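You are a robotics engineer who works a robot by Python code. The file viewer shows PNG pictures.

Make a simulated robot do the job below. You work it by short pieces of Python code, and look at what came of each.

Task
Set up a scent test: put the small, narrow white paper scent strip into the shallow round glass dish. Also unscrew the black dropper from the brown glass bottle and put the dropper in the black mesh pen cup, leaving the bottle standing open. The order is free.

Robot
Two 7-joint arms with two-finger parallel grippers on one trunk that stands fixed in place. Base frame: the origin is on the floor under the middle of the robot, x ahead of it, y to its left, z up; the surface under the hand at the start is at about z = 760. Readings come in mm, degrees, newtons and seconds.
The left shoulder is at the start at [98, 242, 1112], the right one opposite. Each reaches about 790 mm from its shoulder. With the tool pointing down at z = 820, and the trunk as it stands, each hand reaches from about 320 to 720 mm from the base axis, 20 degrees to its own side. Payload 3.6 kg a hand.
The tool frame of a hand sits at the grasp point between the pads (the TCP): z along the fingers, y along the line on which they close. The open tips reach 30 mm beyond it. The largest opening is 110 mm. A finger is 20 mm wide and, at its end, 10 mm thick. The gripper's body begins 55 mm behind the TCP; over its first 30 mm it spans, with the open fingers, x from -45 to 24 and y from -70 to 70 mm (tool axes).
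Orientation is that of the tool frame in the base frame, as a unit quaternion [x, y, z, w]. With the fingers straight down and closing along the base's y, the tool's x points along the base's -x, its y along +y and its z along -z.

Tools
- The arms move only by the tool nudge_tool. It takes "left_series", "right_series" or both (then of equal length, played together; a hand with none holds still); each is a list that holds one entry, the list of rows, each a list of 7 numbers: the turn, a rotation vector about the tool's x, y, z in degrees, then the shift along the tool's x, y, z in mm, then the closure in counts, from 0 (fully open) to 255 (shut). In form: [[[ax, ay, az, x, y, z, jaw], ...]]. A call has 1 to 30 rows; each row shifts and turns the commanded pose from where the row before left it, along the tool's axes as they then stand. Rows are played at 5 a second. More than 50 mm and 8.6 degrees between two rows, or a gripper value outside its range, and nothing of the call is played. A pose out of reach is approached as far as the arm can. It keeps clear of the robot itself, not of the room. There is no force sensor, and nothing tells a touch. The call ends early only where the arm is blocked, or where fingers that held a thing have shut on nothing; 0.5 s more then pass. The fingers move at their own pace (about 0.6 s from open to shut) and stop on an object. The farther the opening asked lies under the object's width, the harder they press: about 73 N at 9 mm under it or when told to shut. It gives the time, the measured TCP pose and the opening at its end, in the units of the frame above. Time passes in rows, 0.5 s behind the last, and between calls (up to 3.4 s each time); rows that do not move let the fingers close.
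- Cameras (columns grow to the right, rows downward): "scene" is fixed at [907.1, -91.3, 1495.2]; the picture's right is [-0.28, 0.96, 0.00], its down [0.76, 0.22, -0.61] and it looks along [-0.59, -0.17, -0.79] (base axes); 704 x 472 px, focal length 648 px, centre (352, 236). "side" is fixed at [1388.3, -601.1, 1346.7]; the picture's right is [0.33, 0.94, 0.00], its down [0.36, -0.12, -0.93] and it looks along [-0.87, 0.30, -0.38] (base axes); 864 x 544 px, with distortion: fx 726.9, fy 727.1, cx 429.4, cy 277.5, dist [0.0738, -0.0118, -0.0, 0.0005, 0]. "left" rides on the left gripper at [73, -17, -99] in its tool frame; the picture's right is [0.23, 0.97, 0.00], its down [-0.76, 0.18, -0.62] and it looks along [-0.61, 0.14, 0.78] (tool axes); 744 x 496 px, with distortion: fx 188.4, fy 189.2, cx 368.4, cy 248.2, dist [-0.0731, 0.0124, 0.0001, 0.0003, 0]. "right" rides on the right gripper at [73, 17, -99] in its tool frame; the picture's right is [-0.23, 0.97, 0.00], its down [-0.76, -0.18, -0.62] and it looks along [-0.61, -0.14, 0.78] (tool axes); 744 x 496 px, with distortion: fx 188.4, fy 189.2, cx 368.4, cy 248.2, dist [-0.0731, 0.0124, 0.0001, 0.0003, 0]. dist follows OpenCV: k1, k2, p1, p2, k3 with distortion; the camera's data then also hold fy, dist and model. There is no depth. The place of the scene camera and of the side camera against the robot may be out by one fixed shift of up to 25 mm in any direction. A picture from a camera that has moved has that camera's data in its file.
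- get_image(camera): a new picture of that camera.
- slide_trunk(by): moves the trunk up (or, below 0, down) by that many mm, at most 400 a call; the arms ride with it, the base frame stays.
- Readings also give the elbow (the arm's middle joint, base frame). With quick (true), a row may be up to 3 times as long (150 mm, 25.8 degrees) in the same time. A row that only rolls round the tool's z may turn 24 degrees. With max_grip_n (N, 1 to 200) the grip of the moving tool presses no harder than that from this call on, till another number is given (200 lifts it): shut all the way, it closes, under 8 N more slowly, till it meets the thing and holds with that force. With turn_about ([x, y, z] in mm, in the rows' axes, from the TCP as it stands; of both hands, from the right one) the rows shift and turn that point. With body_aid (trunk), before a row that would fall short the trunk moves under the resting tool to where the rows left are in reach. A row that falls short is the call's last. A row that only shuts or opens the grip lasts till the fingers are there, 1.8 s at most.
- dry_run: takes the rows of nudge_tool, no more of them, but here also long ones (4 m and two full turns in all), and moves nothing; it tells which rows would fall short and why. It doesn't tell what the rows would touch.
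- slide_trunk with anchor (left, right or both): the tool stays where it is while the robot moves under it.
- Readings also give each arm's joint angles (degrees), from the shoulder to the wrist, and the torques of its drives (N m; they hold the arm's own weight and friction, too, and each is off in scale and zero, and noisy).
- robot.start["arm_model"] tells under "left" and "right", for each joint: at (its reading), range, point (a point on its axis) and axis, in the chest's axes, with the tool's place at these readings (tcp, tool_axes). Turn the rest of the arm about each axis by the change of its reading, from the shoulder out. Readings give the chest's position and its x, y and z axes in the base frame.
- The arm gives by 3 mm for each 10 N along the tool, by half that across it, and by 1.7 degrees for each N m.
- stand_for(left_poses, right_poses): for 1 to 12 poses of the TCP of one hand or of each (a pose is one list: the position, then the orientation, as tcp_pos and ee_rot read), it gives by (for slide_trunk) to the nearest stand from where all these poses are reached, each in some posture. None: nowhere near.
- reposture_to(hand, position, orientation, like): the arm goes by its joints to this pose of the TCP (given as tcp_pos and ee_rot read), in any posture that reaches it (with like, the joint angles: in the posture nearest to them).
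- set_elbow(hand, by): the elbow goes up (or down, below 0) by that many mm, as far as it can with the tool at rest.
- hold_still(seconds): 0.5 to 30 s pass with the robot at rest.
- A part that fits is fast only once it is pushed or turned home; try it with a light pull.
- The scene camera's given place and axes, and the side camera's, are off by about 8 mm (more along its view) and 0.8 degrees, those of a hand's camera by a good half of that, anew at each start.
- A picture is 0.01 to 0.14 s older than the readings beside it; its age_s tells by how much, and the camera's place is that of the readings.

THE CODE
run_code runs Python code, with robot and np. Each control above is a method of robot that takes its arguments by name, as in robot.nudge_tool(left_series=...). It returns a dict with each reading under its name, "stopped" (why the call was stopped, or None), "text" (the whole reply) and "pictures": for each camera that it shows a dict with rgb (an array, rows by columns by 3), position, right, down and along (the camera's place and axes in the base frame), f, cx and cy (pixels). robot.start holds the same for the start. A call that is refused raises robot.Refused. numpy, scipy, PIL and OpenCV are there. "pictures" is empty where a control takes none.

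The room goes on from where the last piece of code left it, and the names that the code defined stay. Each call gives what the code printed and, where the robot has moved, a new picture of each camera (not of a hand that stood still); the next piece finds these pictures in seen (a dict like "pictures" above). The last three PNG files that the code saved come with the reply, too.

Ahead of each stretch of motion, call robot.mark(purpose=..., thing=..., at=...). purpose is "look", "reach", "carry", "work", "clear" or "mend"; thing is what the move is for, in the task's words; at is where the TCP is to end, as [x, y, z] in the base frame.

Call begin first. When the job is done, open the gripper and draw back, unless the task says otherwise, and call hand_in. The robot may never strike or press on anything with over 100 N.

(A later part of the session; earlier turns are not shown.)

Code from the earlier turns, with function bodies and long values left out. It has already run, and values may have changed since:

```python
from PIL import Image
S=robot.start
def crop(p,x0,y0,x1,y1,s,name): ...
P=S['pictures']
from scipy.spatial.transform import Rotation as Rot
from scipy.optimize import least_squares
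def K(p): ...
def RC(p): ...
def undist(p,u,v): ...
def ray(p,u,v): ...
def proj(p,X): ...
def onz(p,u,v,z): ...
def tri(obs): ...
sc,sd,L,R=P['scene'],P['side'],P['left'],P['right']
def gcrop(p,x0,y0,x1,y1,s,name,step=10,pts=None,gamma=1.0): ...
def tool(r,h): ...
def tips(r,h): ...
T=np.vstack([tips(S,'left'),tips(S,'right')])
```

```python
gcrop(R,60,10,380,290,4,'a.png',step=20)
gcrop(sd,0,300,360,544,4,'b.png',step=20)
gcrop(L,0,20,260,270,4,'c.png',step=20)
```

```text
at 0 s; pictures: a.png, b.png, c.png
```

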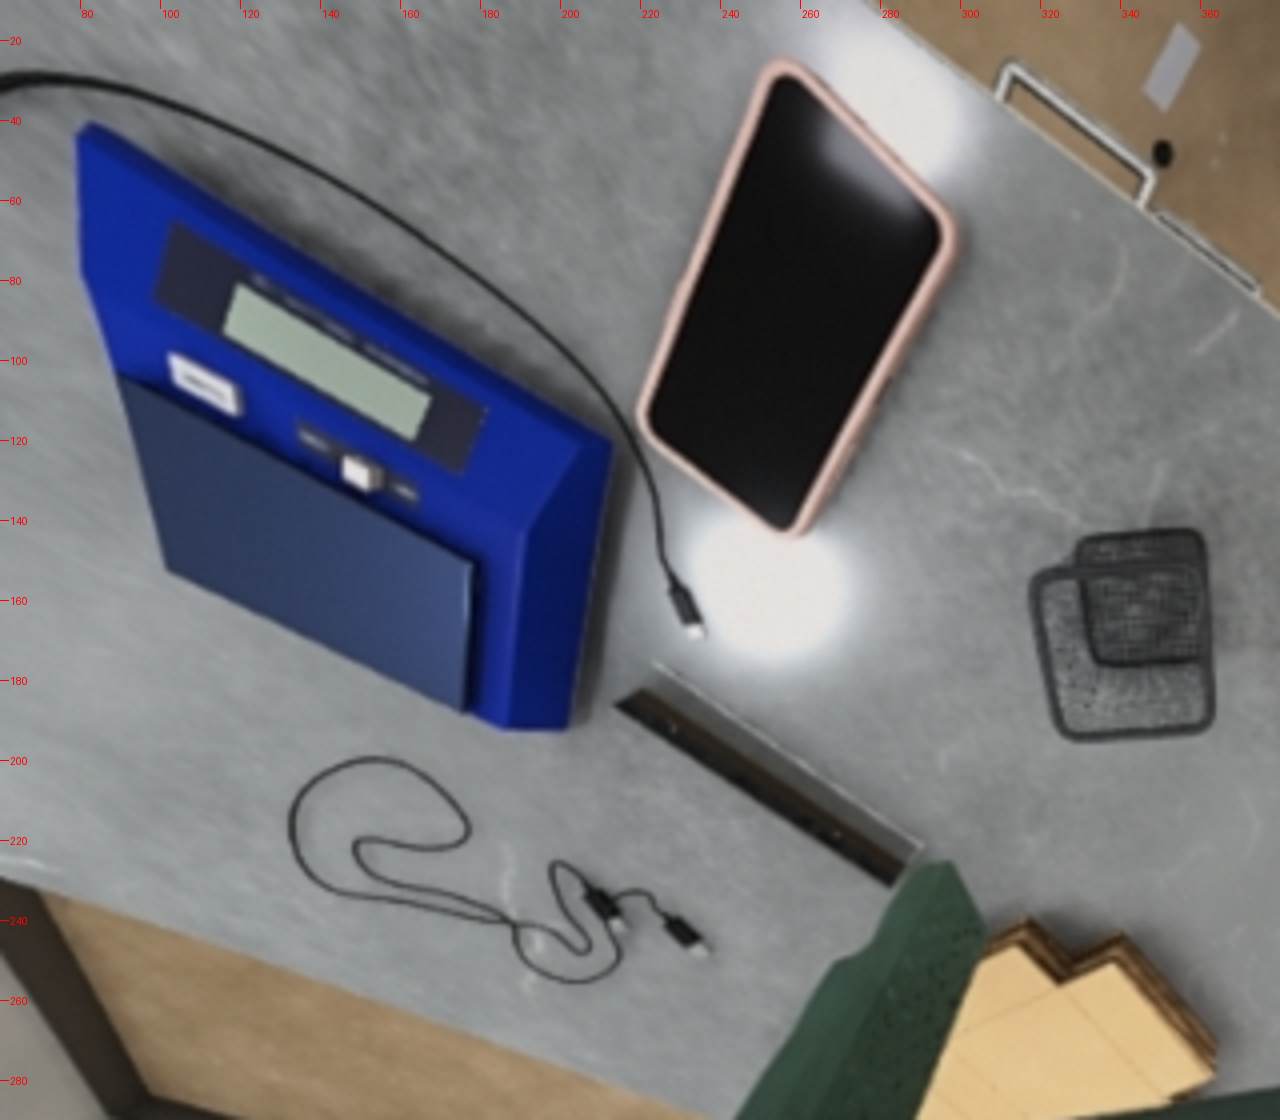

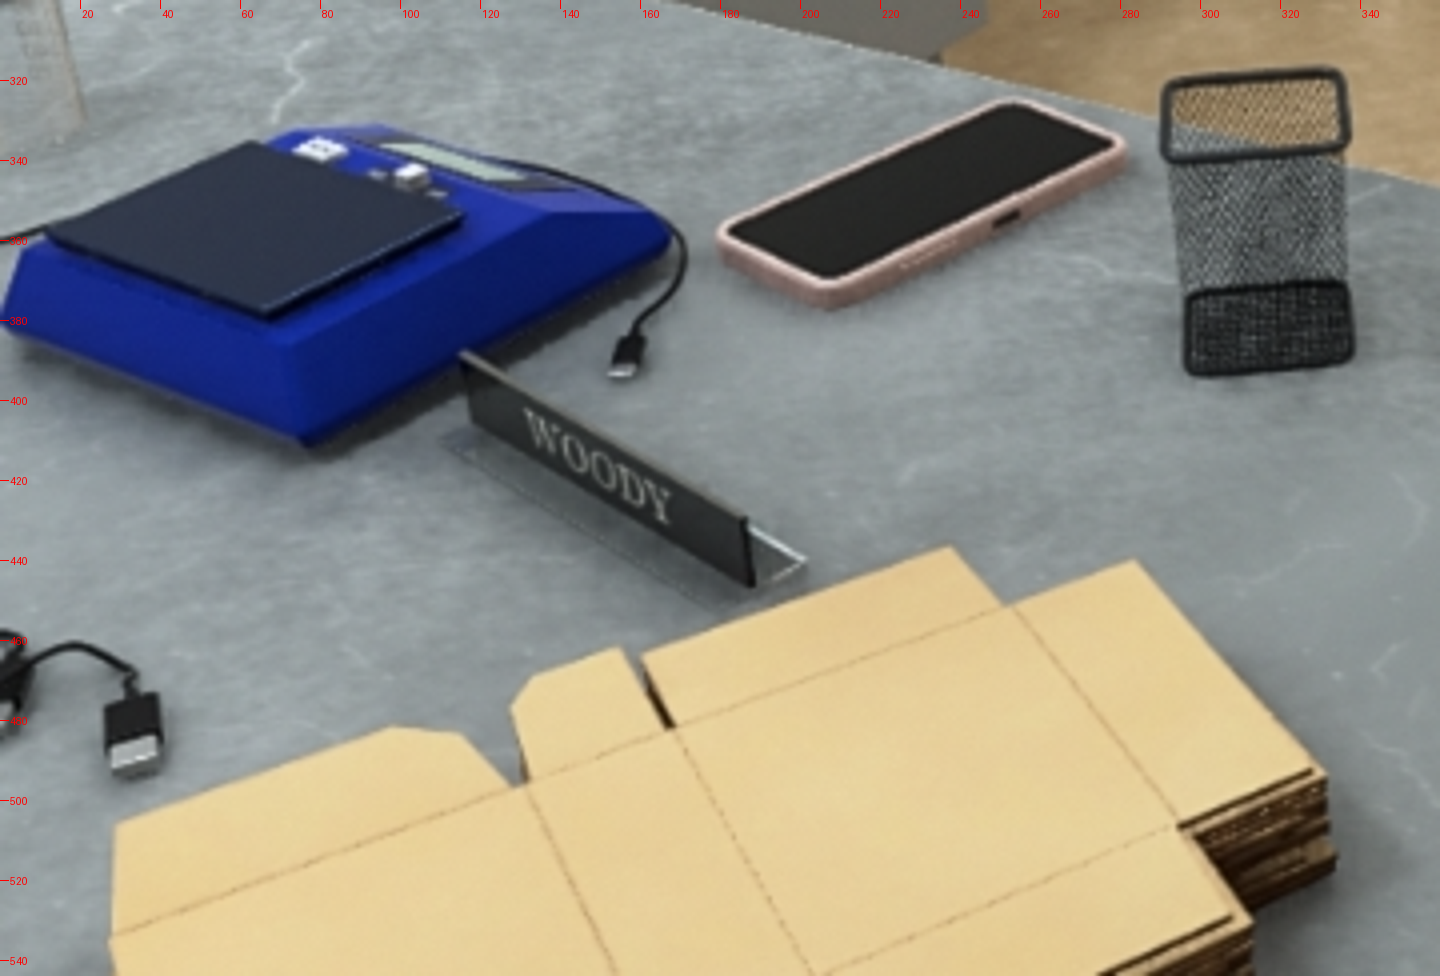

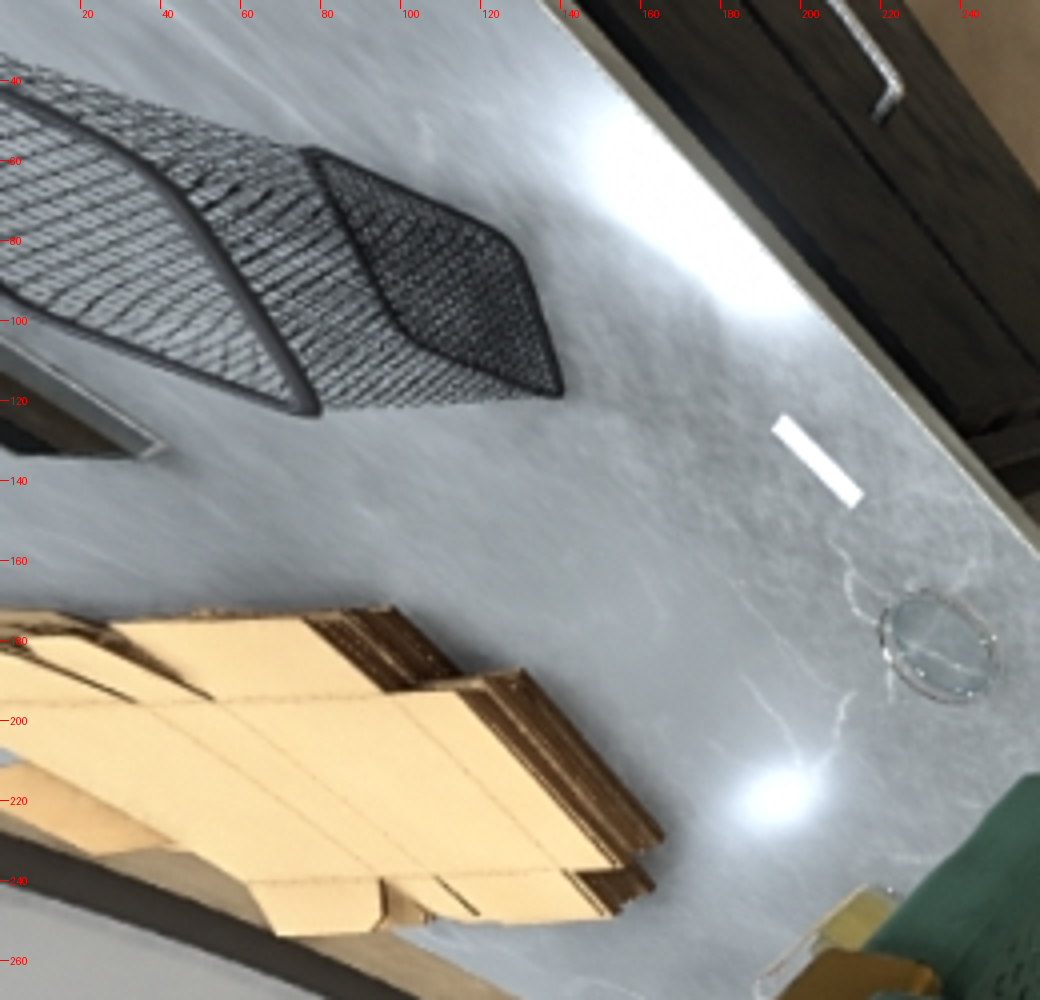

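```python
views={'sc0':('scene',sc),'sd0':('side',sd),'R0':('right',R),'L0':('left',L)}
def C(x0,y0,s): return lambda X,Y:(x0+X/s,y0+Y/s)
obs=[]  # (view, name, u,v,sigma)
def add(view,cf,d,sig=0.7):
    for n,xy in d.items(): obs.append((view,n,*cf(*xy),sig))
add('sc0',C(260,230,5),dict(sA=(163,172),sB=(200,153),sC=(274,267),sD=(238,286),bulb=(690,882)))
add('sd0',C(380,330,4),dict(sA=(79,192),sB=(93,178),sC=(192,202),sD=(178,217),bulb=(812,115)))
add('R0',C(290,120,5),dict(sA=(598,200),sB=(617,178),sC=(699,236),sD=(681,258)))
add('L0',C(170,100,5),dict(sA=(114,137),sB=(131,118),sC=(230,217),sD=(214,236),bulb=(539,798)))
add('sc0',C(0,50,4),dict(d1=(334,132),d2=(385,134),d3=(418,227),d4=(367,224),p1=(231,101),p2=(289,282),p3=(70,344),p4=(20,160),usb=(361,493),sg=(294,824),sg2=(274,488),btn=(298,200)))
add('R0',C(60,10,4),dict(d1=(222,330),d2=(238,283),d3=(431,397),d4=(415,441),p1=(117,372),p2=(474,565),p3=(465,713),p4=(166,570),usb=(695,631),sg=(925,846),sg2=(654,662),btn=(356,472)))
add('sd0',C(0,300,4),dict(p1=(251,140),p2=(464,213),p3=(268,313),p4=(44,231),usb=(622,370),sg=(806,561),btn=(410,171),c1=(951,545),c2=(1136,559),c3=(1008,605),c4=(1177,826)))
add('L0',C(0,20,4),dict(sg=(165,446),c1=(303,618),c2=(459,690),c3=(387,693),c4=(563,870)),1.0)
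add('R0',C(60,10,4),dict(c1=(1017,947),c2=(1116,963),c3=(1060,985)))
add('sc0',C(0,0,1),dict(c1=(67.5,284.3),c2=(95,311),c3=(63,311)),1.0)
known=[] # (view, X, u,v,sig)
def kn(view,r,h,x,s,uv,sig=1.0):
    t,q=tool(r,h); known.append((view,t+q.apply([x,s*r[h+'_width']/2,30]),*uv,sig))
e=9.5
kn('sc0',S,'right',-e,-1,(166.7,78));kn('sc0',S,'right',e,-1,(174,67.8));kn('sc0',S,'right',-e,1,(261.2,97))
kn('sc0',S,'left',-e,-1,(551.7,154.8));kn('sc0',S,'left',-e,1,(671.7,178.3));kn('sc0',S,'left',e,1,(671.2,165))
kn('sd0',S,'right',-e,-1,(297.7,217));kn('sd0',S,'right',e,1,(372.7,206.3));kn('sd0',S,'left',-e,-1,(570.7,188.7));kn('sd0',S,'left',e,1,(627.3,178.7))
kn('R0',S,'right',e,1,(438.4,194.6),.7);kn('R0',S,'right',-e,1,(438.6,217),.7);kn('R0',S,'right',e,-1,(298,225.2),.7);kn('R0',S,'right',-e,-1,(307.3,242.7),.7)
kn('L0',S,'left',e,-1,(293.6,198.4),.7);kn('L0',S,'left',-e,-1,(293.8,220.5),.7);kn('L0',S,'left',e,1,(432.4,227.8),.7);kn('L0',S,'left',-e,1,(423.4,245.5),.7)
cams=['scene','side','right','left']
ontable={'sA':0.5,'sB':0.5,'sC':0.5,'sD':0.5,'usb':3,'sg':3,'sg2':3}
def corr(cam,p,x):
    i=cams.index(cam); v=x[6*i:6*i+6]; Rc=RC(p); q=dict(p)
    q['position']=np.array(p['position'])+Rc@v[:3]+(x[24:27] if i<2 else 0)
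    Rn=Rc@Rot.from_rotvec(np.radians(v[3:])).as_matrix()
    q['right'],q['down'],q['along']=Rn.T
    return q
def BA(verbose=True):
    global XB,PT,COV
    names=sorted({o[1] for o in obs})
    x0=np.zeros(28+3*len(names)); x0[27]=760
    for j,n in enumerate(names):
        oo=[(views[o[0]][1],o[2],o[3]) for o in obs if o[1]==n]
        x0[28+3*j:31+3*j]=tri(oo)[0] if len(oo)>1 else onz(*oo[0],760)
    def f(x):
        cv={k:corr(c,p,x) for k,(c,p) in views.items()}; r=[]
        for v,n,u,w,s in obs:
            j=names.index(n); r+=list((proj(cv[v],x[28+3*j:31+3*j])-[u,w])/s)
        for v,X,u,w,s in known: r+=list((proj(cv[v],X)-[u,w])/s)
        for i in range(4):
            k=1 if i<2 else .55
            r+=list(x[6*i:6*i+6]/(k*np.array([5,5,8,.5,.5,.5])))
        r+=list(x[24:27]/12); r.append((x[27]-760)/6)
        for n,h in ontable.items():
            if n in names: r.append((x[30+3*names.index(n)]-x[27]-h)/(0.3 if h<1 else 1.5))
        return np.array(r)
    s=least_squares(f,x0,loss='soft_l1',f_scale=2); XB=s.x
    COV=np.linalg.inv(s.jac.T@s.jac); sg=np.sqrt(np.diag(COV))
    PT={n:s.x[28+3*j:31+3*j] for j,n in enumerate(names)}
    if verbose:
        print('cams',s.x[:24].reshape(4,6),s.x[24:27],'table',s.x[27],sg[27],'rms',np.sqrt(np.mean(s.fun**2)))
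        for j,n in enumerate(names): print(n,PT[n],sg[28+3*j:31+3*j])
        for i,o in enumerate(obs+known):
            if np.abs(s.fun[2*i:2*i+2]).max()>2: print('big',o[:2],s.fun[2*i:2*i+2])
BA()
cs,cd,cR,cL=[corr(c,p,XB) for c,p in views.values()]
zt=XB[27]
print('cup top',tri([(cs,150+395/7,140+323/7),(cd,270+264/6,300+172/6),(cR,290+259/5,120+270/5)]))
print('cup bot',tri([(cs,150+473/7,140+622/7),(cd,270+284/6,300+492/6),(cR,290+280/5,120+200/5)]))
print('dish',tri([(cs,260+308/5,230+512/5),(cd,380+336/4,330+262/4),(cL,170+327/5,100+405/5)]))
```

```text
cams [[-5.56  0.37  2.36  0.21 -0.43 -0.04]
 [ 3.67 -0.05  8.58 -0.18 -0.34 -0.18]
 [-0.02  0.35  0.22  0.33  0.27  0.06]
 [ 3.88 -2.15 -2.04 -0.21 -0.36 -0.29]] [ -2.16  -3.41 -13.32] table 758.7006943631501 1.0006323083003266 rms 0.4260162963871412
btn [ 266.92 -748.12  807.44] [1.72 2.11 1.81]
bulb [ 641.69 -133.65  864.96] [1.07 0.87 1.35]
c1 [ 571.9  -576.65  797.01] [1.44 1.17 1.42]
c2 [ 597.6  -523.01  796.43] [1.42 1.09 1.42]
c3 [ 607.48 -562.88  795.76] [1.44 1.14 1.45]
c4 [ 723.94 -530.19  795.73] [2.49 1.31 2.25]
d1 [ 215.93 -765.89  797.22] [2.22 3.38 3.16]
d2 [ 205.38 -750.65  791.57] [2.28 3.36 3.27]
d3 [ 251.07 -710.19  789.65] [1.95 2.8  2.96]
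d4 [ 263.26 -722.74  798.08] [1.89 2.81 2.84]
p1 [ 220.24 -806.89  807.97] [1.96 2.5  1.97]
p2 [ 309.5  -727.    807.06] [1.63 1.93 1.7 ]
p3 [ 363.28 -787.    806.8 ] [1.69 2.04 1.67]
p4 [ 274.8  -868.49  807.71] [1.95 2.6  1.87]
sA [ 438.4  -326.68  759.18] [1.17 0.85 1.02]
sB [ 430.52 -318.61  759.24] [1.18 0.84 1.02]
sC [ 459.97 -287.65  759.2 ] [1.16 0.81 1.02]
sD [ 468.1  -295.48  759.16] [1.16 0.83 1.02]
sg [ 510.97 -620.39  761.53] [1.41 1.32 1.34]
sg2 [ 373.46 -711.48  761.87] [1.66 2.06 1.63]
usb [ 365.9  -678.48  762.  ] [1.61 1.68 1.46]
cup top (array([ 410.56, -448.52,  850.14]), [array([ 0.2, -0.1]), array([-0. ,  0.1]), array([-0. ,  0.1])])
cup bot (array([ 410.08, -449.42,  759.58]), [array([ 0.2, -0.2]), array([-0.6,  0.2]), array([0.4, 0.1])])
dish (array([ 529.46, -255.45,  765.97]), [array([-0.3, -1.5]), array([0.1, 0.7]), array([0.5, 0.5])])
at 0 s; pictures: none, as the robot has not moved
```

```python
def circ(c,r,z,n=24):
    a=np.linspace(0,2*np.pi,n,endpoint=False); return np.c_[c[0]+r*np.cos(a),c[1]+r*np.sin(a),np.full(n,z)]
B=PT['bulb'][:2]
for z in range(755,876,10): print(z,(proj(cd,[*B,z])-[555,345])*10,(proj(cs,[*B,z])-[365,390])*10)
print('mm/px',np.dot(PT['bulb']-cd['position'],cd['along'])/727/1.01)
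gcrop(sd,555,345,605,445,10,'a.png',pts=proj(cd,np.vstack([circ(B,16.5,zt),circ(B,16.5,815),circ(B,12,828),circ(B,12,843)])),gamma=.6)
gcrop(sc,365,390,425,472,10,'b.png',pts=proj(cs,np.vstack([circ(B,16.5,zt),circ(B,16.5,815),circ(B,12,828),circ(B,12,843)])),gamma=.6)
D=np.array([528.5,-256])
gcrop(sc,285,295,360,365,12,'c.png',pts=proj(cs,np.vstack([circ(D,30.5,zt),circ(D,30.5,zt+13)])))
print('edge',[onz(cs,*p,zt) for p in [(322,230),(440,407),(204,50)]])
cl=C(240,170,5);cf=C(380,330,4)
for a,b in [((243,465),(930,520)),((302,472),(1015,465)),((235,515),(970,545)),((344,510),(1132,492))]:
    print(tri([(cL,*cl(*a)),(cd,*cf(*b))]))
print('big bottle cap',tri([(cs,159,449),(cd,*cf(398,306))]))
print('bottle2 neck',onz(cd,*cf(757,455),890))
```

```text
755 [216.05 845.65] [282.6  560.61]
765 [221.36 783.47] [286.6  528.61]
775 [226.73 720.84] [290.69 495.91]
785 [232.15 657.78] [294.87 462.47]
795 [237.63 594.27] [299.14 428.29]
805 [243.16 530.31] [303.52 393.33]
815 [248.76 465.89] [307.99 357.56]
825 [254.41 401.  ] [312.56 320.96]
835 [260.12 335.63] [317.25 283.5 ]
845 [265.89 269.79] [322.04 245.14]
855 [271.72 203.45] [326.95 205.85]
865 [277.62 136.62] [331.98 165.61]
875 [283.58  69.28] [337.14 124.37]
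mm/px 1.3098383471169126
edge [array([ 370.41, -306.57,  758.7 ]), array([582.89, -92.4 , 758.7 ]), array([  33.36, -641.79,  758.7 ])]
(array([ 740.3 , -142.38,  776.29]), [array([0.2, 0.2]), array([-0.6,  0.1])])
(array([ 731.24, -107.11,  782.51]), [array([0.3, 0.2]), array([-0.7,  0.1])])
(array([ 768.62, -145.65,  788.15]), [array([-0.3, -0.2]), array([ 0.9, -0. ])])
(array([755.53, -82.4 , 783.57]), [array([0.4, 0.3]), array([-1.1,  0.2])])
big bottle cap (array([ 756.71, -329.1 ,  900.36]), [array([0.1, 0.2]), array([-0.2, -0.1])])
bottle2 neck [ 834.83 -262.44  890.  ]
at 0 s; pictures: a.png, b.png, c.png
```

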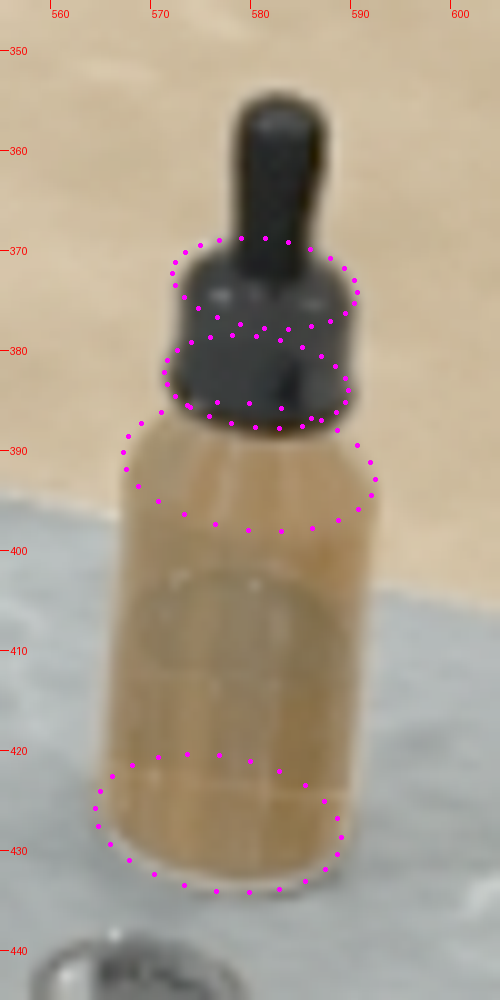

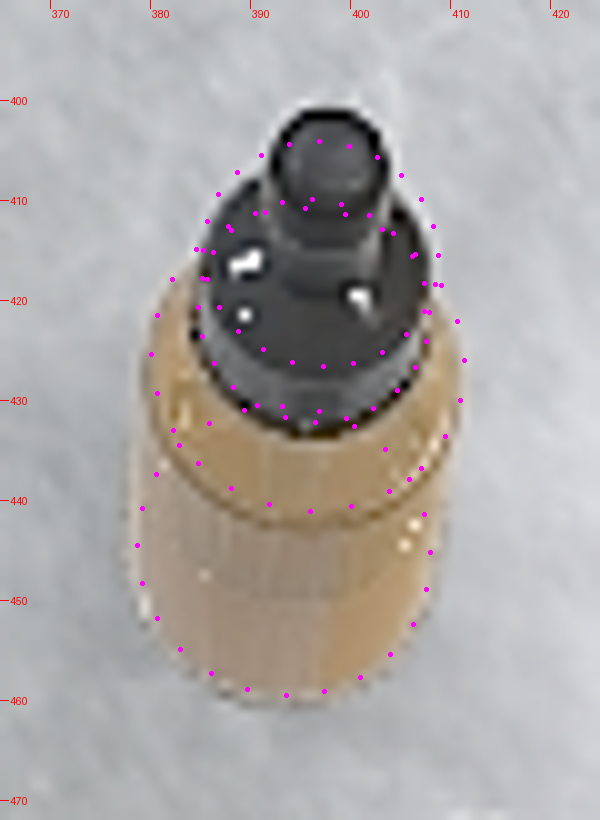

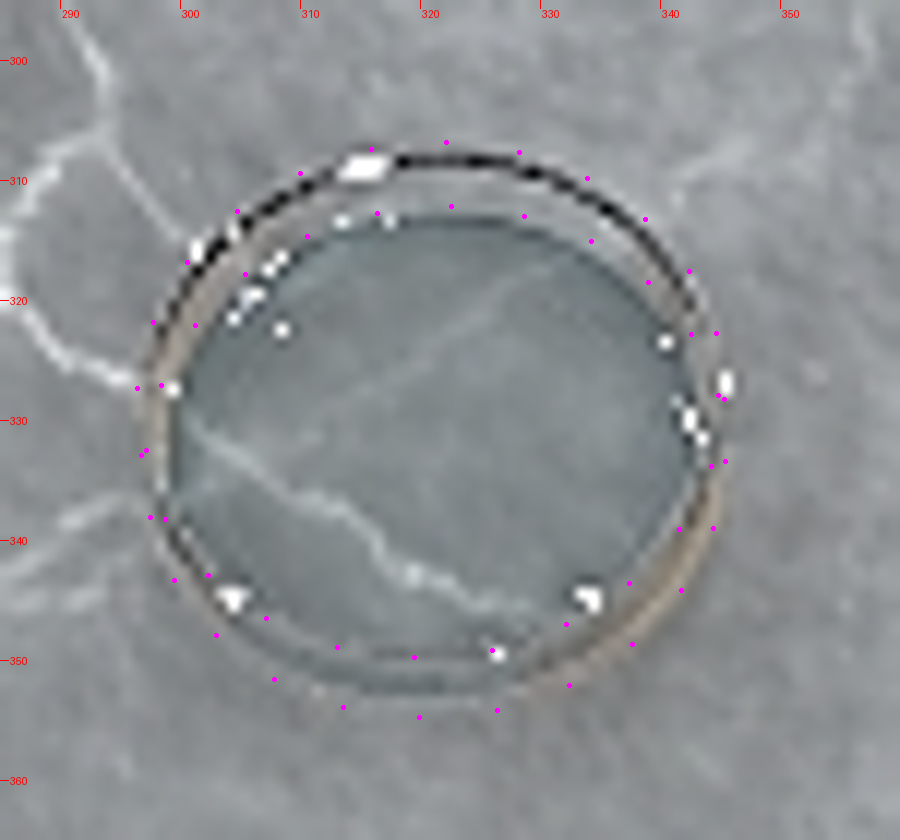

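```python
from scipy.spatial.transform import Slerp
Q0=Rot.from_quat([0,1,0,0])
def down(yaw): return Rot.from_euler('z',yaw,degrees=True)*Q0
def sidegrip(az,pitch):
    a,p=np.radians([az,pitch]); z=np.array([np.cos(a)*np.cos(p),np.sin(a)*np.cos(p),-np.sin(p)])
    x=np.array([np.cos(a)*np.sin(p),np.sin(a)*np.sin(p),np.cos(p)]); return Rot.from_matrix(np.c_[x,np.cross(z,x),z])
def cnt(w): return float(np.clip(round(255*(1-w/110)),0,255))
cmd={h:tool(S,h) for h in('left','right')}
def rows_from(p,q,path):
    rows=[]
    for P2,Q2,j in path:
        rows.append([*map(float,(q.inv()*Q2).as_rotvec(degrees=True)),*map(float,q.inv().apply(np.array(P2)-p)),float(j)]); p,q=np.array(P2,float),Q2
    return rows
def pose(p,q): return [*map(float,p),*map(float,q.as_quat())]
B=np.array([642,-133.6])
for az in(-45,-60,-30):
  for pitch in (10,25):
    for flip in (0,180):
        q=sidegrip(az,pitch)*Rot.from_euler('z',flip,degrees=True); g=np.array([*B,790]); pre=g-q.apply([0,0,90])
        r=robot.dry_run(left_series=[rows_from(*cmd['left'],[(pre,q,0),(g,q,0)])])
        print(az,pitch,flip,r['text'])
        print('   ',robot.stand_for(left_poses=[pose(pre,q),pose(g,q)],right_poses=[pose([*B,857],down(0)),pose([*B,950],down(0))])['text'])
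r=robot.dry_run(right_series=[rows_from(*cmd['right'],[([449,-307,830],down(46.4),185),([449,-307,788],down(46.4),185),([528,-256,800],down(46.4),185),([*B,900],down(-20),185),([*B,857],down(-20),185)])]);print(r)
```

```text
-45 10 0 every row is in reach
    by: -200.0
-45 10 180 every row is in reach
    by: -200.0
-45 25 0 every row is in reach
    by: -200.0
-45 25 180 every row is in reach
    by: -200.0
-60 10 0 every row is in reach
    by: -200.0
-60 10 180 every row is in reach
    by: -200.0
-60 25 0 every row is in reach
    by: -200.0
-60 25 180 every row is in reach
    by: -200.0
-30 10 0 every row is in reach
    by: -200.0
-30 10 180 every row is in reach
    by: -200.0
-30 25 0 left hand would fall short: row 1, 2 (row 1: joint 3, 5 at its end (1 is at the shoulder); short by 24.0 mm and 13.0 degrees; another posture of the arm reaches the last pose; with body_aid the robot looks for a place from which the rows are in reach)
    by: -200.0
-30 25 180 every row is in reach
    by: -200.0
{'stopped': None, 'text': 'every row is in reach', 'every row is in reach': '', 'pictures': {}}
at 0 s; pictures: scene, side
```

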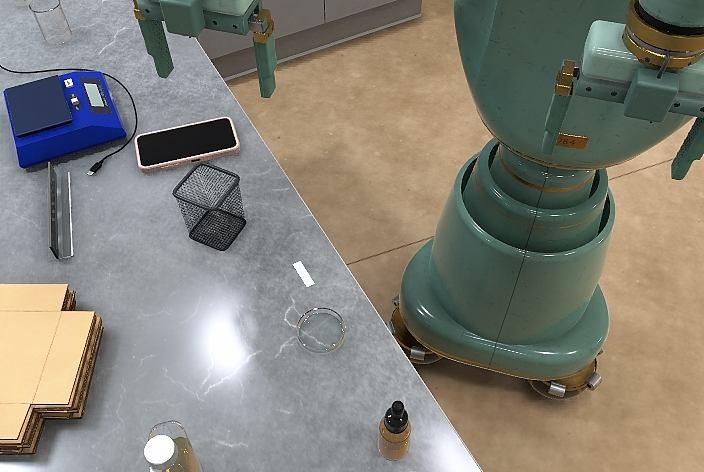

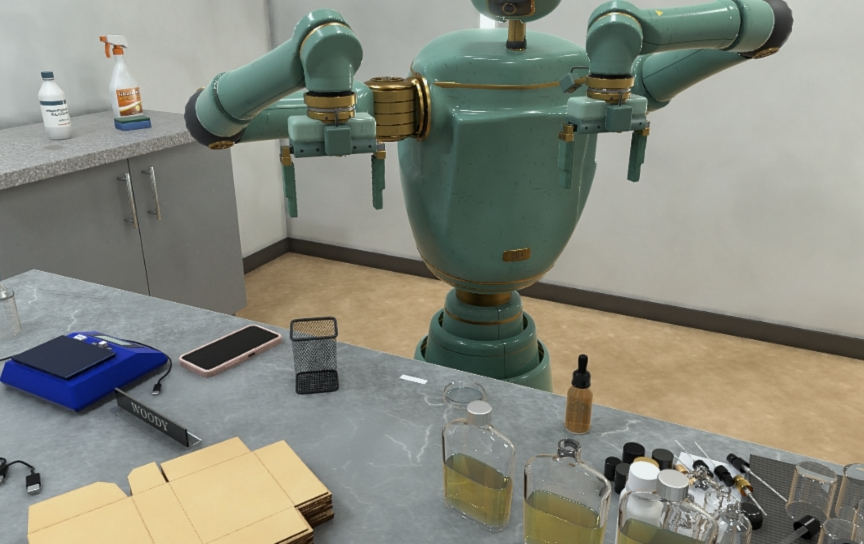

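```python
for z in (857,900,930,950): print('R',z,robot.stand_for(right_poses=[pose([*B,z],down(0))])['text'])
for az in(-45,-30,-60):
  for pitch in (0,10,25):
    q=sidegrip(az,pitch); print('L',az,pitch,robot.stand_for(left_poses=[pose([*B,790],q)])['text'])
print(robot.stand_for(right_poses=[pose([449,-307,788],down(46)),pose([410,-449,900],down(0))])['text'])
for yaw in(-60,0,90):
    r=robot.dry_run(right_series=[rows_from(*cmd['right'],[([449,-307,788],down(46.4),185),([528,-256,800],down(46.4),185),([*B,910],down(-20),185),([*B,857],down(-20),185),([*B,857],down(yaw),185),([*B,945],down(yaw),185),([410,-449,970],down(0),185),([410,-449,890],down(0),185)])]);print(yaw,r['text'])
AM=S['arm_model']
def fk(h,j,r=None):
    m=AM[h]; r=r or S; Rm=np.eye(3); t=np.zeros(3); pts=[]
    for i in range(7):
        p=np.array(m['point'][i]); a=np.array(m['axis'][i]); a/=np.linalg.norm(a); pts.append(Rm@p+t)
        Ri=Rot.from_rotvec(a*np.radians(j[i]-m['at'][i])).as_matrix(); t=t+Rm@(p-Ri@p); Rm=Rm@Ri
    Cm=np.array(r['chest axes']).T; c=np.array(r['chest position'])
    return c+Cm@(Rm@np.array(m['tcp'])+t), Rot.from_matrix(Cm@Rm@np.array(m['tool_axes']).T), np.array(pts)@Cm.T+c
def ik(h,j0,p,q,r=None,w=.15):
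    rg=np.array(AM[h]['range']); j0=np.clip(j0,rg[:,0]+.1,rg[:,1]-.1)
    def f(j):
        a,b,_=fk(h,j,r); return np.r_[a-p,(q.inv()*b).as_rotvec(degrees=True)*4,(j-j0)*w]
    s=least_squares(f,j0,bounds=(rg[:,0],rg[:,1])); return s.x,np.linalg.norm(s.fun[:6])
def follow(h,j,p0,q0,wps,r=None,n=8):
    for p,q in wps:
        sl=Slerp([0,1],Rot.concatenate([q0,q]))
        for s in np.linspace(0,1,n+1)[1:]: j,e=ik(h,np.array(j),p0+(np.array(p)-p0)*s,sl(s),r)
        p0,q0=np.array(p,float),q; print(p0,j,round(e,1),'elbow',fk(h,j,r)[2][3])
    return j
follow('right',S['right_joint angles'],*cmd['right'],[([449,-307,788],down(46.4)),([528,-256,800],down(46.4)),([*B,857],down(0)),([*B,945],down(0))])
for az in(-45,-60):
    q=sidegrip(az,10);g=np.array([*B,790]); pre=g-q.apply([0,0,90])
    follow('left',S['left_joint angles'],*cmd['left'],[(pre,q),(g,q)],n=15)
```

```text
R 857 by: -200.0
R 900 by: -200.0
R 930 by: -200.0
R 950 by: -200.0
L -45 0 by: -200.0
L -45 10 by: -100.0
L -45 25 by: -100.0
L -30 0 by: -200.0
L -30 10 by: -100.0
L -30 25 by: -100.0
L -60 0 by: -200.0
L -60 10 by: -200.0
L -60 25 by: -200.0
by: 0.0
-60 every row is in reach
0 every row is in reach
90 every row is in reach
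[ 449. -307.  788.] [  60.24   60.87  -63.46  112.94  100.96 -105.28   34.79] 0.1 elbow [ 236.8  -501.88 1004.32]
[ 528. -256.  800.] [  69.32   44.67  -65.31   95.65  103.96 -112.53   35.89] 0.0 elbow [ 306.71 -442.52  990.58]
[ 642.  -133.6  857. ] [  87.02   14.13  -70.75   55.84  106.97 -114.87   76.51] 0.1 elbow [ 399.44 -291.45 1038.6 ]
[ 642.  -133.6  945. ] [  96.17   14.83  -71.05   57.43  119.72 -126.04   84.63] 0.0 elbow [ 406.72 -295.17 1087.26]
[579.33 -70.93 805.63] [ 31.85   3.98 -40.72  86.24  34.48 -21.83 172.  ] 0.2 elbow [222.93 244.03 824.55]
[ 642.  -133.6  790. ] [ 48.88  -5.84 -50.36  55.66  38.32  -5.86 168.34] 0.1 elbow [296.28 187.29 875.02]
[597.68 -56.84 805.63] [ 54.74  18.4  -67.27  76.58 116.8  -10.22 112.69] 0.4 elbow [311.63 314.31 894.1 ]
[ 642.  -133.6  790. ] [ 55.17  -4.89 -51.19  45.9  123.45 -24.19  94.77] 0.1 elbow [321.42 192.14 897.25]
at 0 s; pictures: scene, side
```

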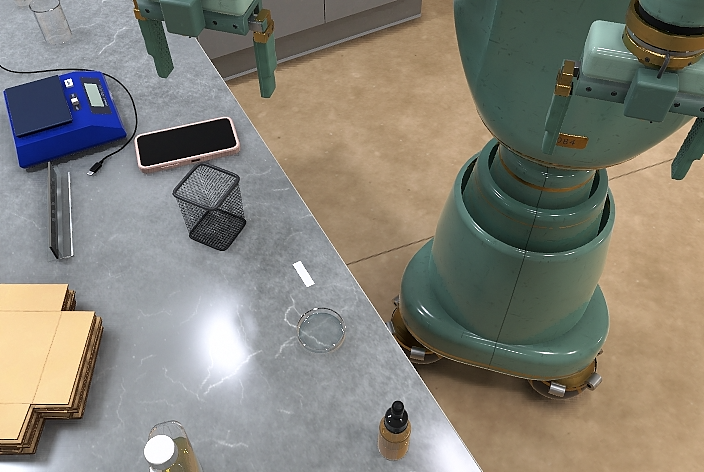

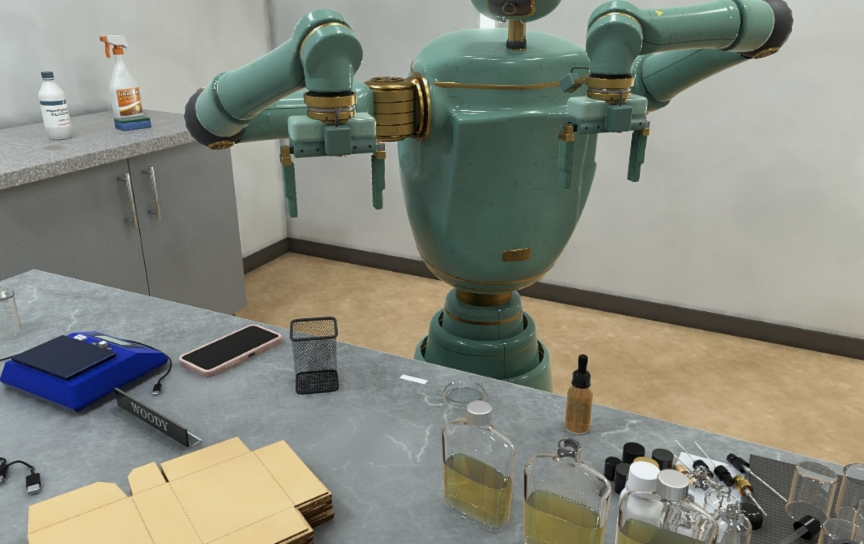

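```python
from scipy.special import comb
def ease(n):
    # trapezoid speed profile, n steps
    k=max(1,min(3,n//3)); w=np.array([min((i+1)/(k+1),1,(n-i)/(k+1)) for i in range(n)]); return np.cumsum(w)/w.sum()
def bez(ctrl,s):
    ctrl=np.array(ctrl,float); m=len(ctrl)-1; t=np.linspace(0,1,400)
    c=sum(comb(m,i)*((1-t)**(m-i)*t**i)[:,None]*ctrl[i] for i in range(m+1))
    l=np.r_[0,np.cumsum(np.linalg.norm(np.diff(c,axis=0),axis=1))]
    if l[-1]<1e-6: return np.repeat(ctrl[:1],len(s),0)
    return np.stack([np.interp(s*l[-1],l,c[:,k]) for k in range(3)],1)
jaw={'left':0.,'right':0.}
def seg(p0,q0,j0,ctrl,q1,j1,n,jstep=False):
    s=ease(n); Ps=bez([p0,*ctrl],s); sl=Slerp([0,1],Rot.concatenate([q0,q1]))
    return [(Ps[i],sl(min(1,s[i])),j1 if jstep else round(j0+(j1-j0)*min(1,s[i]*1.3))) for i in range(n)]
def path(h,ctrl,q1,j1,n,**k): return seg(*cmd[h],jaw[h],ctrl,q1,j1,n,**k)
def play(left=None,right=None,dry=False,**kw):
    global last
    a={}; pp={h:p for h,p in(('left',left),('right',right)) if p}
    n=max(len(p) for p in pp.values())
    for h,p in pp.items(): a[h+'_series']=[rows_from(*cmd[h],p+[p[-1]]*(n-len(p)))]
    if dry: return robot.dry_run(**a)['text']
    r=robot.nudge_tool(**a,**kw); last=r
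    print('t',r['time'],'stopped',r['stopped'])
    for h,p in pp.items():
        cmd[h]=(np.array(p[-1][0],float),p[-1][1]); jaw[h]=p[-1][2]; t,q=tool(r,h)
        print(h,t,'err',t-cmd[h][0],(q*cmd[h][1].inv()).as_rotvec(degrees=True),'w',r[h+'_width'],'\n  j',r[h+'_joint angles'],'\n  tq',r[h+'_joint torques'],'elbow',r[h+'_elbow'],'chest',r['chest position'])
    return r
ST=np.mean([PT[k] for k in('sA','sB','sC','sD')],0)
pr=path('right',[[ST[0],ST[1],940],[ST[0],ST[1],820]],down(46.4),cnt(30),11)
print(play(right=pr,dry=True))
robot.mark(purpose='reach',thing='white paper scent strip',at=[float(ST[0]),float(ST[1]),789.])
r1=play(right=pr); print(r1['text'])
```

```text
every row is in reach
t 2.7 stopped None
right [ 450.3 -306.5  821. ] err [1.05 0.6  1.  ] [ 0.05 -0.11  0.27] w 30.1 
  j [59.0, 60.7, -56.0, 115.2, 107.4, -114.2, 38.9] 
  tq [11.11, 5.42, 6.66, 1.34, 0.05, -0.05, 0.11] elbow [233.1, -503.4, 1003.9] chest [79.8, -0.5, 1116.5]
time: 2.7
left_tcp_pos: [412.3, 12.1, 1060.8]
left_ee_rot: [-0.001, 1.0, 0.001, -0.001]
left_width: 110.2
left_joint angles: [129.9, 15.9, -93.5, 104.8, 150.0, -106.0, 121.1]
left_joint torques: [12.04, 1.98, 6.51, -1.28, 0.08, 0.08, 0.12]
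left_elbow: [374.8, 299.4, 1251.7]
right_tcp_pos: [450.3, -306.5, 821.0]
right_ee_rot: [-0.396, 0.918, 0.0, 0.001]
right_width: 30.1
right_joint angles: [59.0, 60.7, -56.0, 115.2, 107.4, -114.2, 38.9]
right_joint torques: [11.11, 5.42, 6.66, 1.34, 0.05, -0.05, 0.11]
right_elbow: [233.1, -503.4, 1003.9]
right joints allow a turn about the tool's z of: [130.0, -230.0]
trunk travel left (down, up): [-229.0, 534.0]
chest position: [79.8, -0.5, 1116.5]
chest axes: [[0.9759, 0.0, -0.2183], [0.0, 1.0, 0.0002], [0.2183, -0.0002, 0.9759]]
at 3 s; pictures: scene, right, side
```

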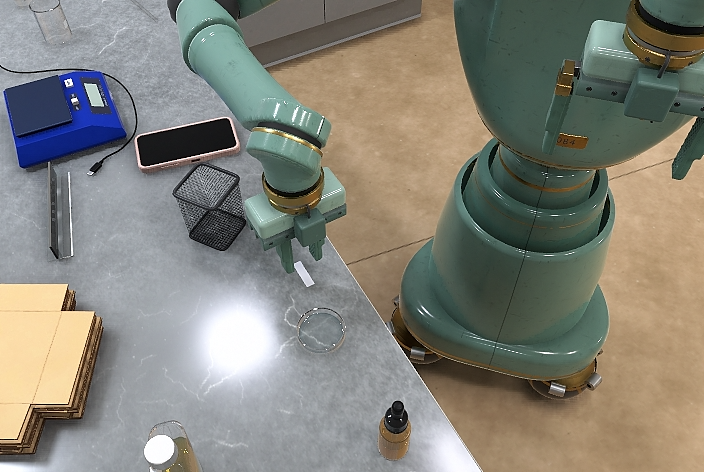

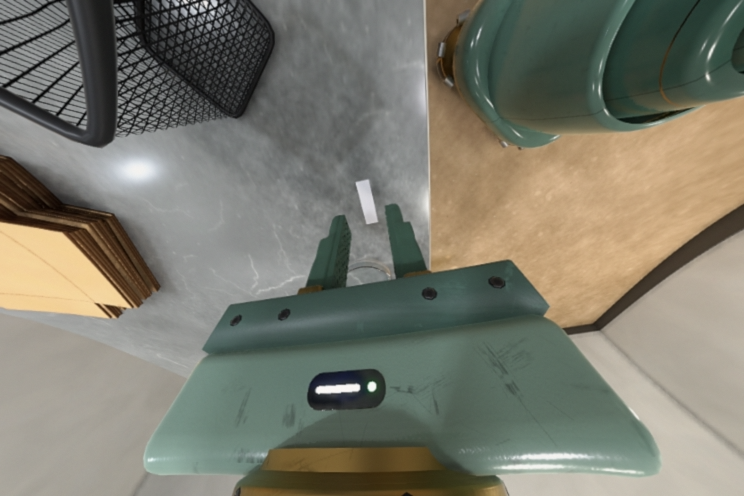

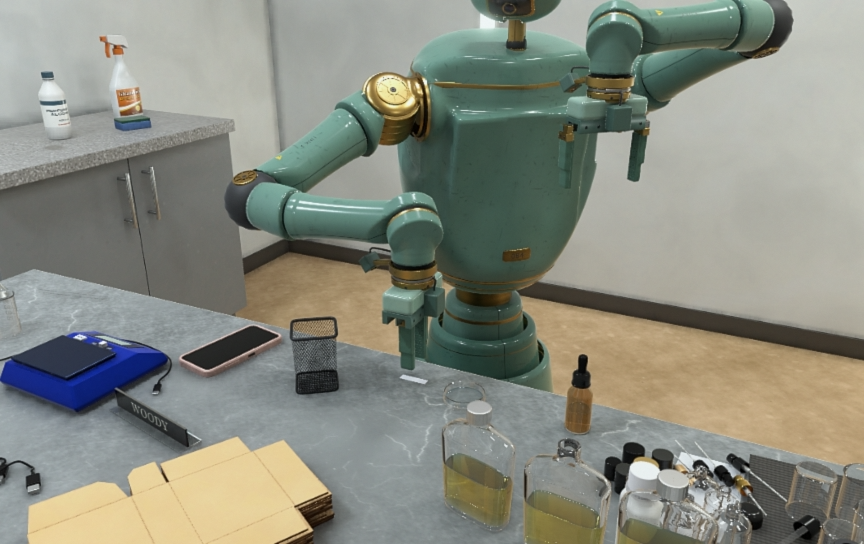

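```python
V1=dict(seen)
SP=np.array([PT[k] for k in('sA','sB','sC','sD')]); T=np.vstack([tips(r1,'right'),SP])
gcrop(V1['right'],320,165,420,255,10,'a.png',pts=proj(corr('right',V1['right'],XB),T))
gcrop(V1['scene'],260,220,350,300,10,'b.png',pts=proj(cs,T))
gcrop(V1['side'],380,330,460,400,12,'c.png',pts=proj(cd,T))
```

```text
at 3 s; pictures: a.png, b.png, c.png
```

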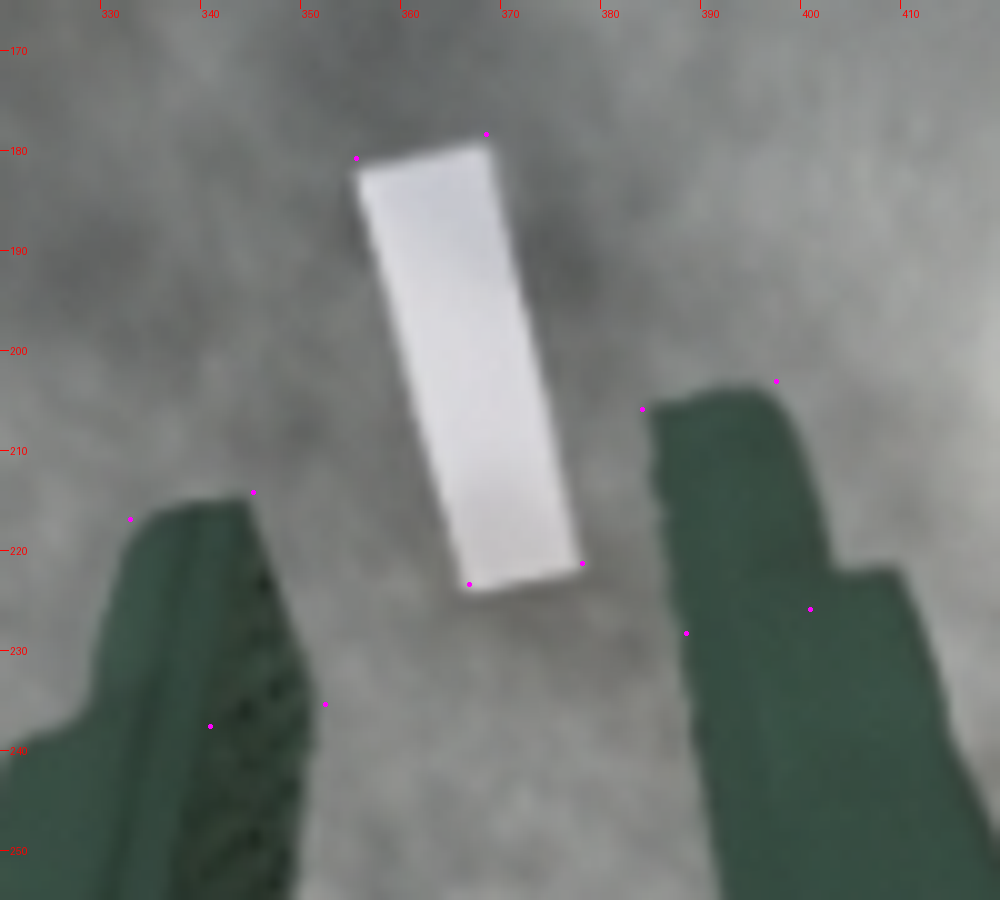

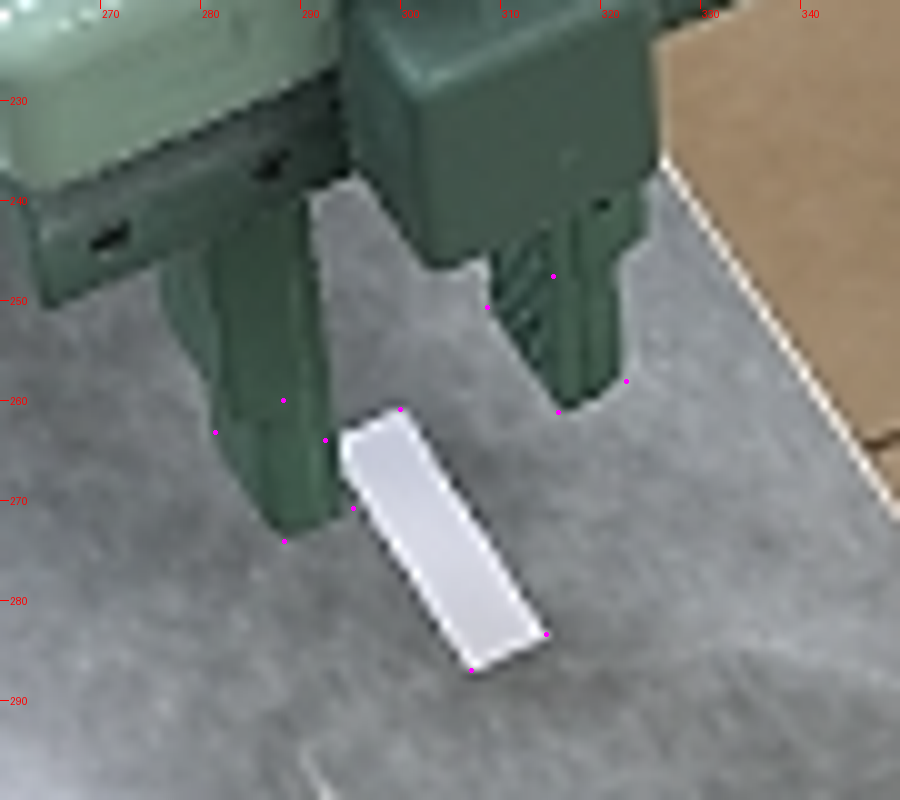

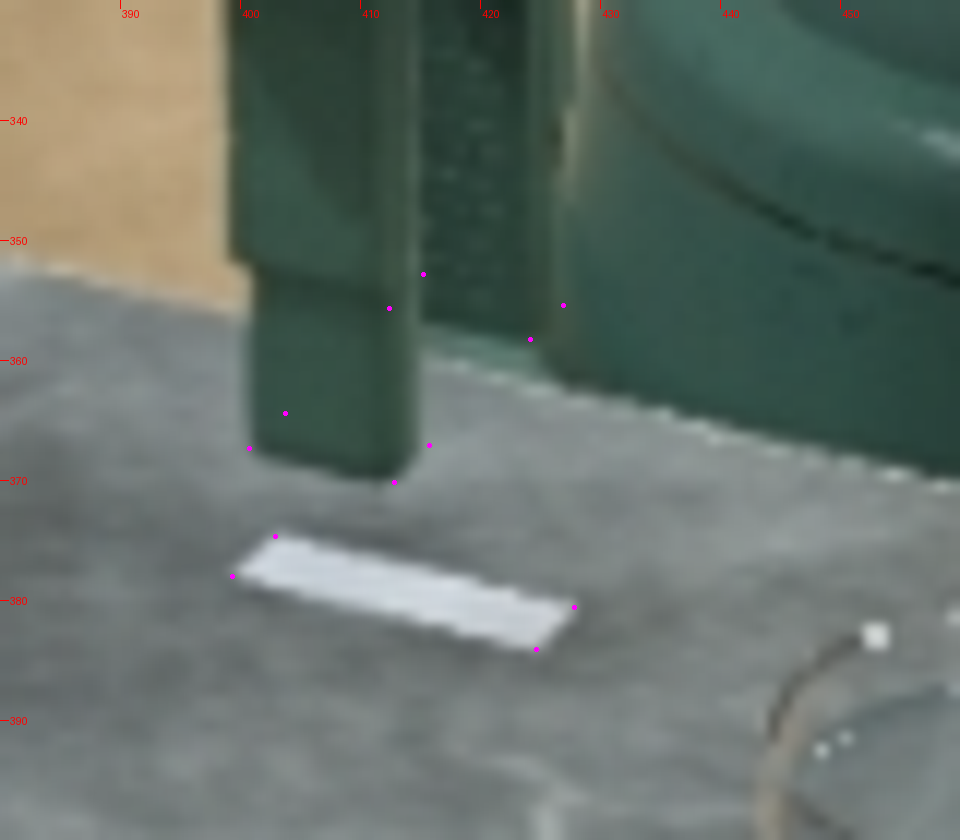

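```python
views['R1']=('right',V1['right'])
add('R1',C(320,165,10),dict(sA=(355,170),sB=(489,143),sC=(584,571),sD=(465,594)),0.4)
kn('sc0',r1,'right',-e,1,(316.3,261.2),.6);kn('sc0',r1,'right',e,1,(308.8,250.7),.6);kn('sd0',r1,'right',-e,-1,(415,367),.6)
BA(False); zt=XB[27]; SP=np.array([PT[k] for k in('sA','sB','sC','sD')]); ST=SP.mean(0)
d=SP[2]+SP[3]-SP[0]-SP[1]; ang=np.degrees(np.arctan2(d[1],d[0])); print(zt,np.sqrt(COV[27,27]),ST,ang,np.linalg.norm(SP[0]-SP[1]),np.linalg.norm(d)/2)
cmd['right']=tool(r1,'right')
pr=path('right',[[ST[0],ST[1],zt+30-0.5]],down(ang),cnt(22),6)
r2=play(right=pr,max_grip_n=8)
```

```text
759.2173338108629 0.5945343137211412 [ 449.8  -306.8   759.72] 46.17787852592012 11.570058094823876 42.847122497720115
t 4.3 stopped None
right [ 449.6 -308.8  789.7] err [-0.2  -2.    0.98] [ 0.   -0.    0.08] w 22.8 
  j [55.0, 59.5, -56.2, 112.8, 101.6, -109.9, 35.5] 
  tq [9.22, 5.46, 6.09, 1.12, -0.13, 0.08, 0.04] elbow [232.9, -498.6, 993.0] chest [79.5, -0.3, 1116.6]
at 4 s; pictures: scene, right, side
```

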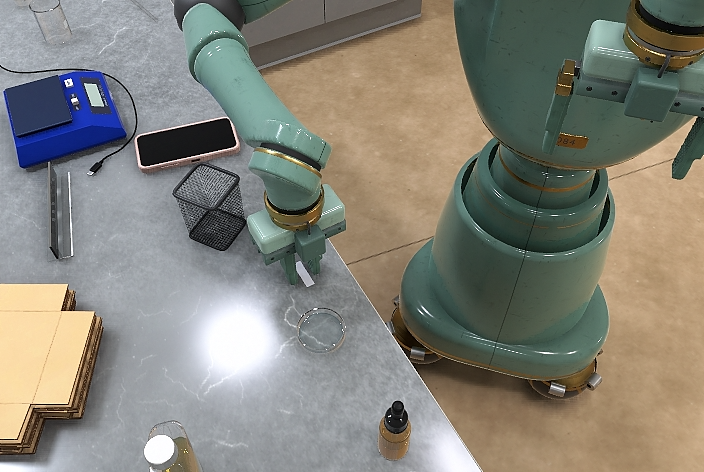

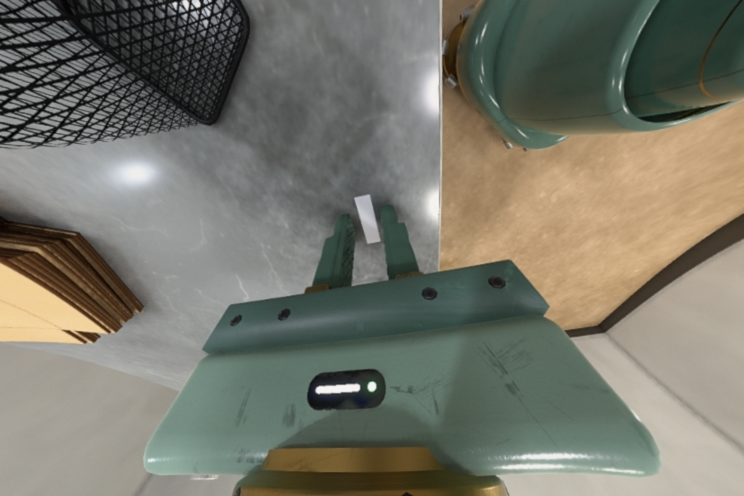

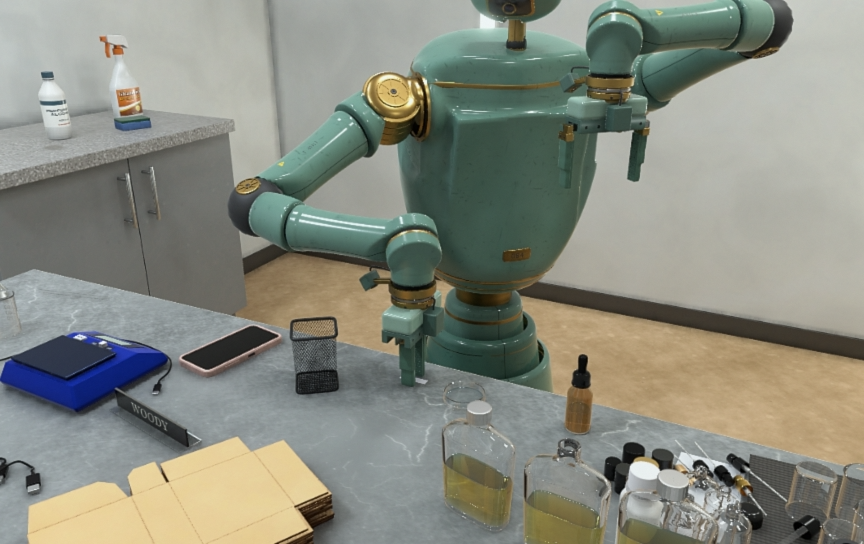

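```python
V2=dict(seen); T=np.vstack([tips(r2,'right'),SP])
gcrop(V2['right'],325,180,410,260,12,'a.png',pts=proj(corr('right',V2['right'],XB),T),gamma=.7)
gcrop(V2['scene'],270,240,340,300,12,'b.png',pts=proj(corr('scene',sc,XB),T))
gcrop(V2['side'],385,350,445,400,14,'c.png',pts=proj(corr('side',sd,XB),T))
def jac(h,r):
    j=np.array(r[h+'_joint angles'],float); p,q,_=fk(h,j,r); J=np.zeros((6,7))
    for i in range(7):
        k=j.copy();k[i]+=.01; p2,q2,_=fk(h,k,r); J[:3,i]=(p2-p)/1000/np.radians(.01); J[3:,i]=(q2*q.inv()).as_rotvec()/np.radians(.01)
    return J
print(jac('right',r2)); print(np.array(r2['right_joint torques'])-r1['right_joint torques'])
```

```text
[[ 0.32 -0.05  0.25 -0.12 -0.14  0.02 -0.  ]
 [ 0.   -0.47 -0.02  0.26  0.13  0.16  0.  ]
 [ 0.35  0.05  0.28  0.12 -0.   -0.    0.  ]
 [-0.   -0.74  0.34  0.29  0.69  0.86 -0.  ]
 [-1.   -0.   -0.86 -0.28  0.72 -0.12 -0.  ]
 [ 0.   -0.67 -0.37  0.91  0.   -0.5  -1.  ]]
[-1.89  0.04 -0.57 -0.22 -0.18  0.13 -0.07]
at 4 s; pictures: a.png, b.png, c.png
```

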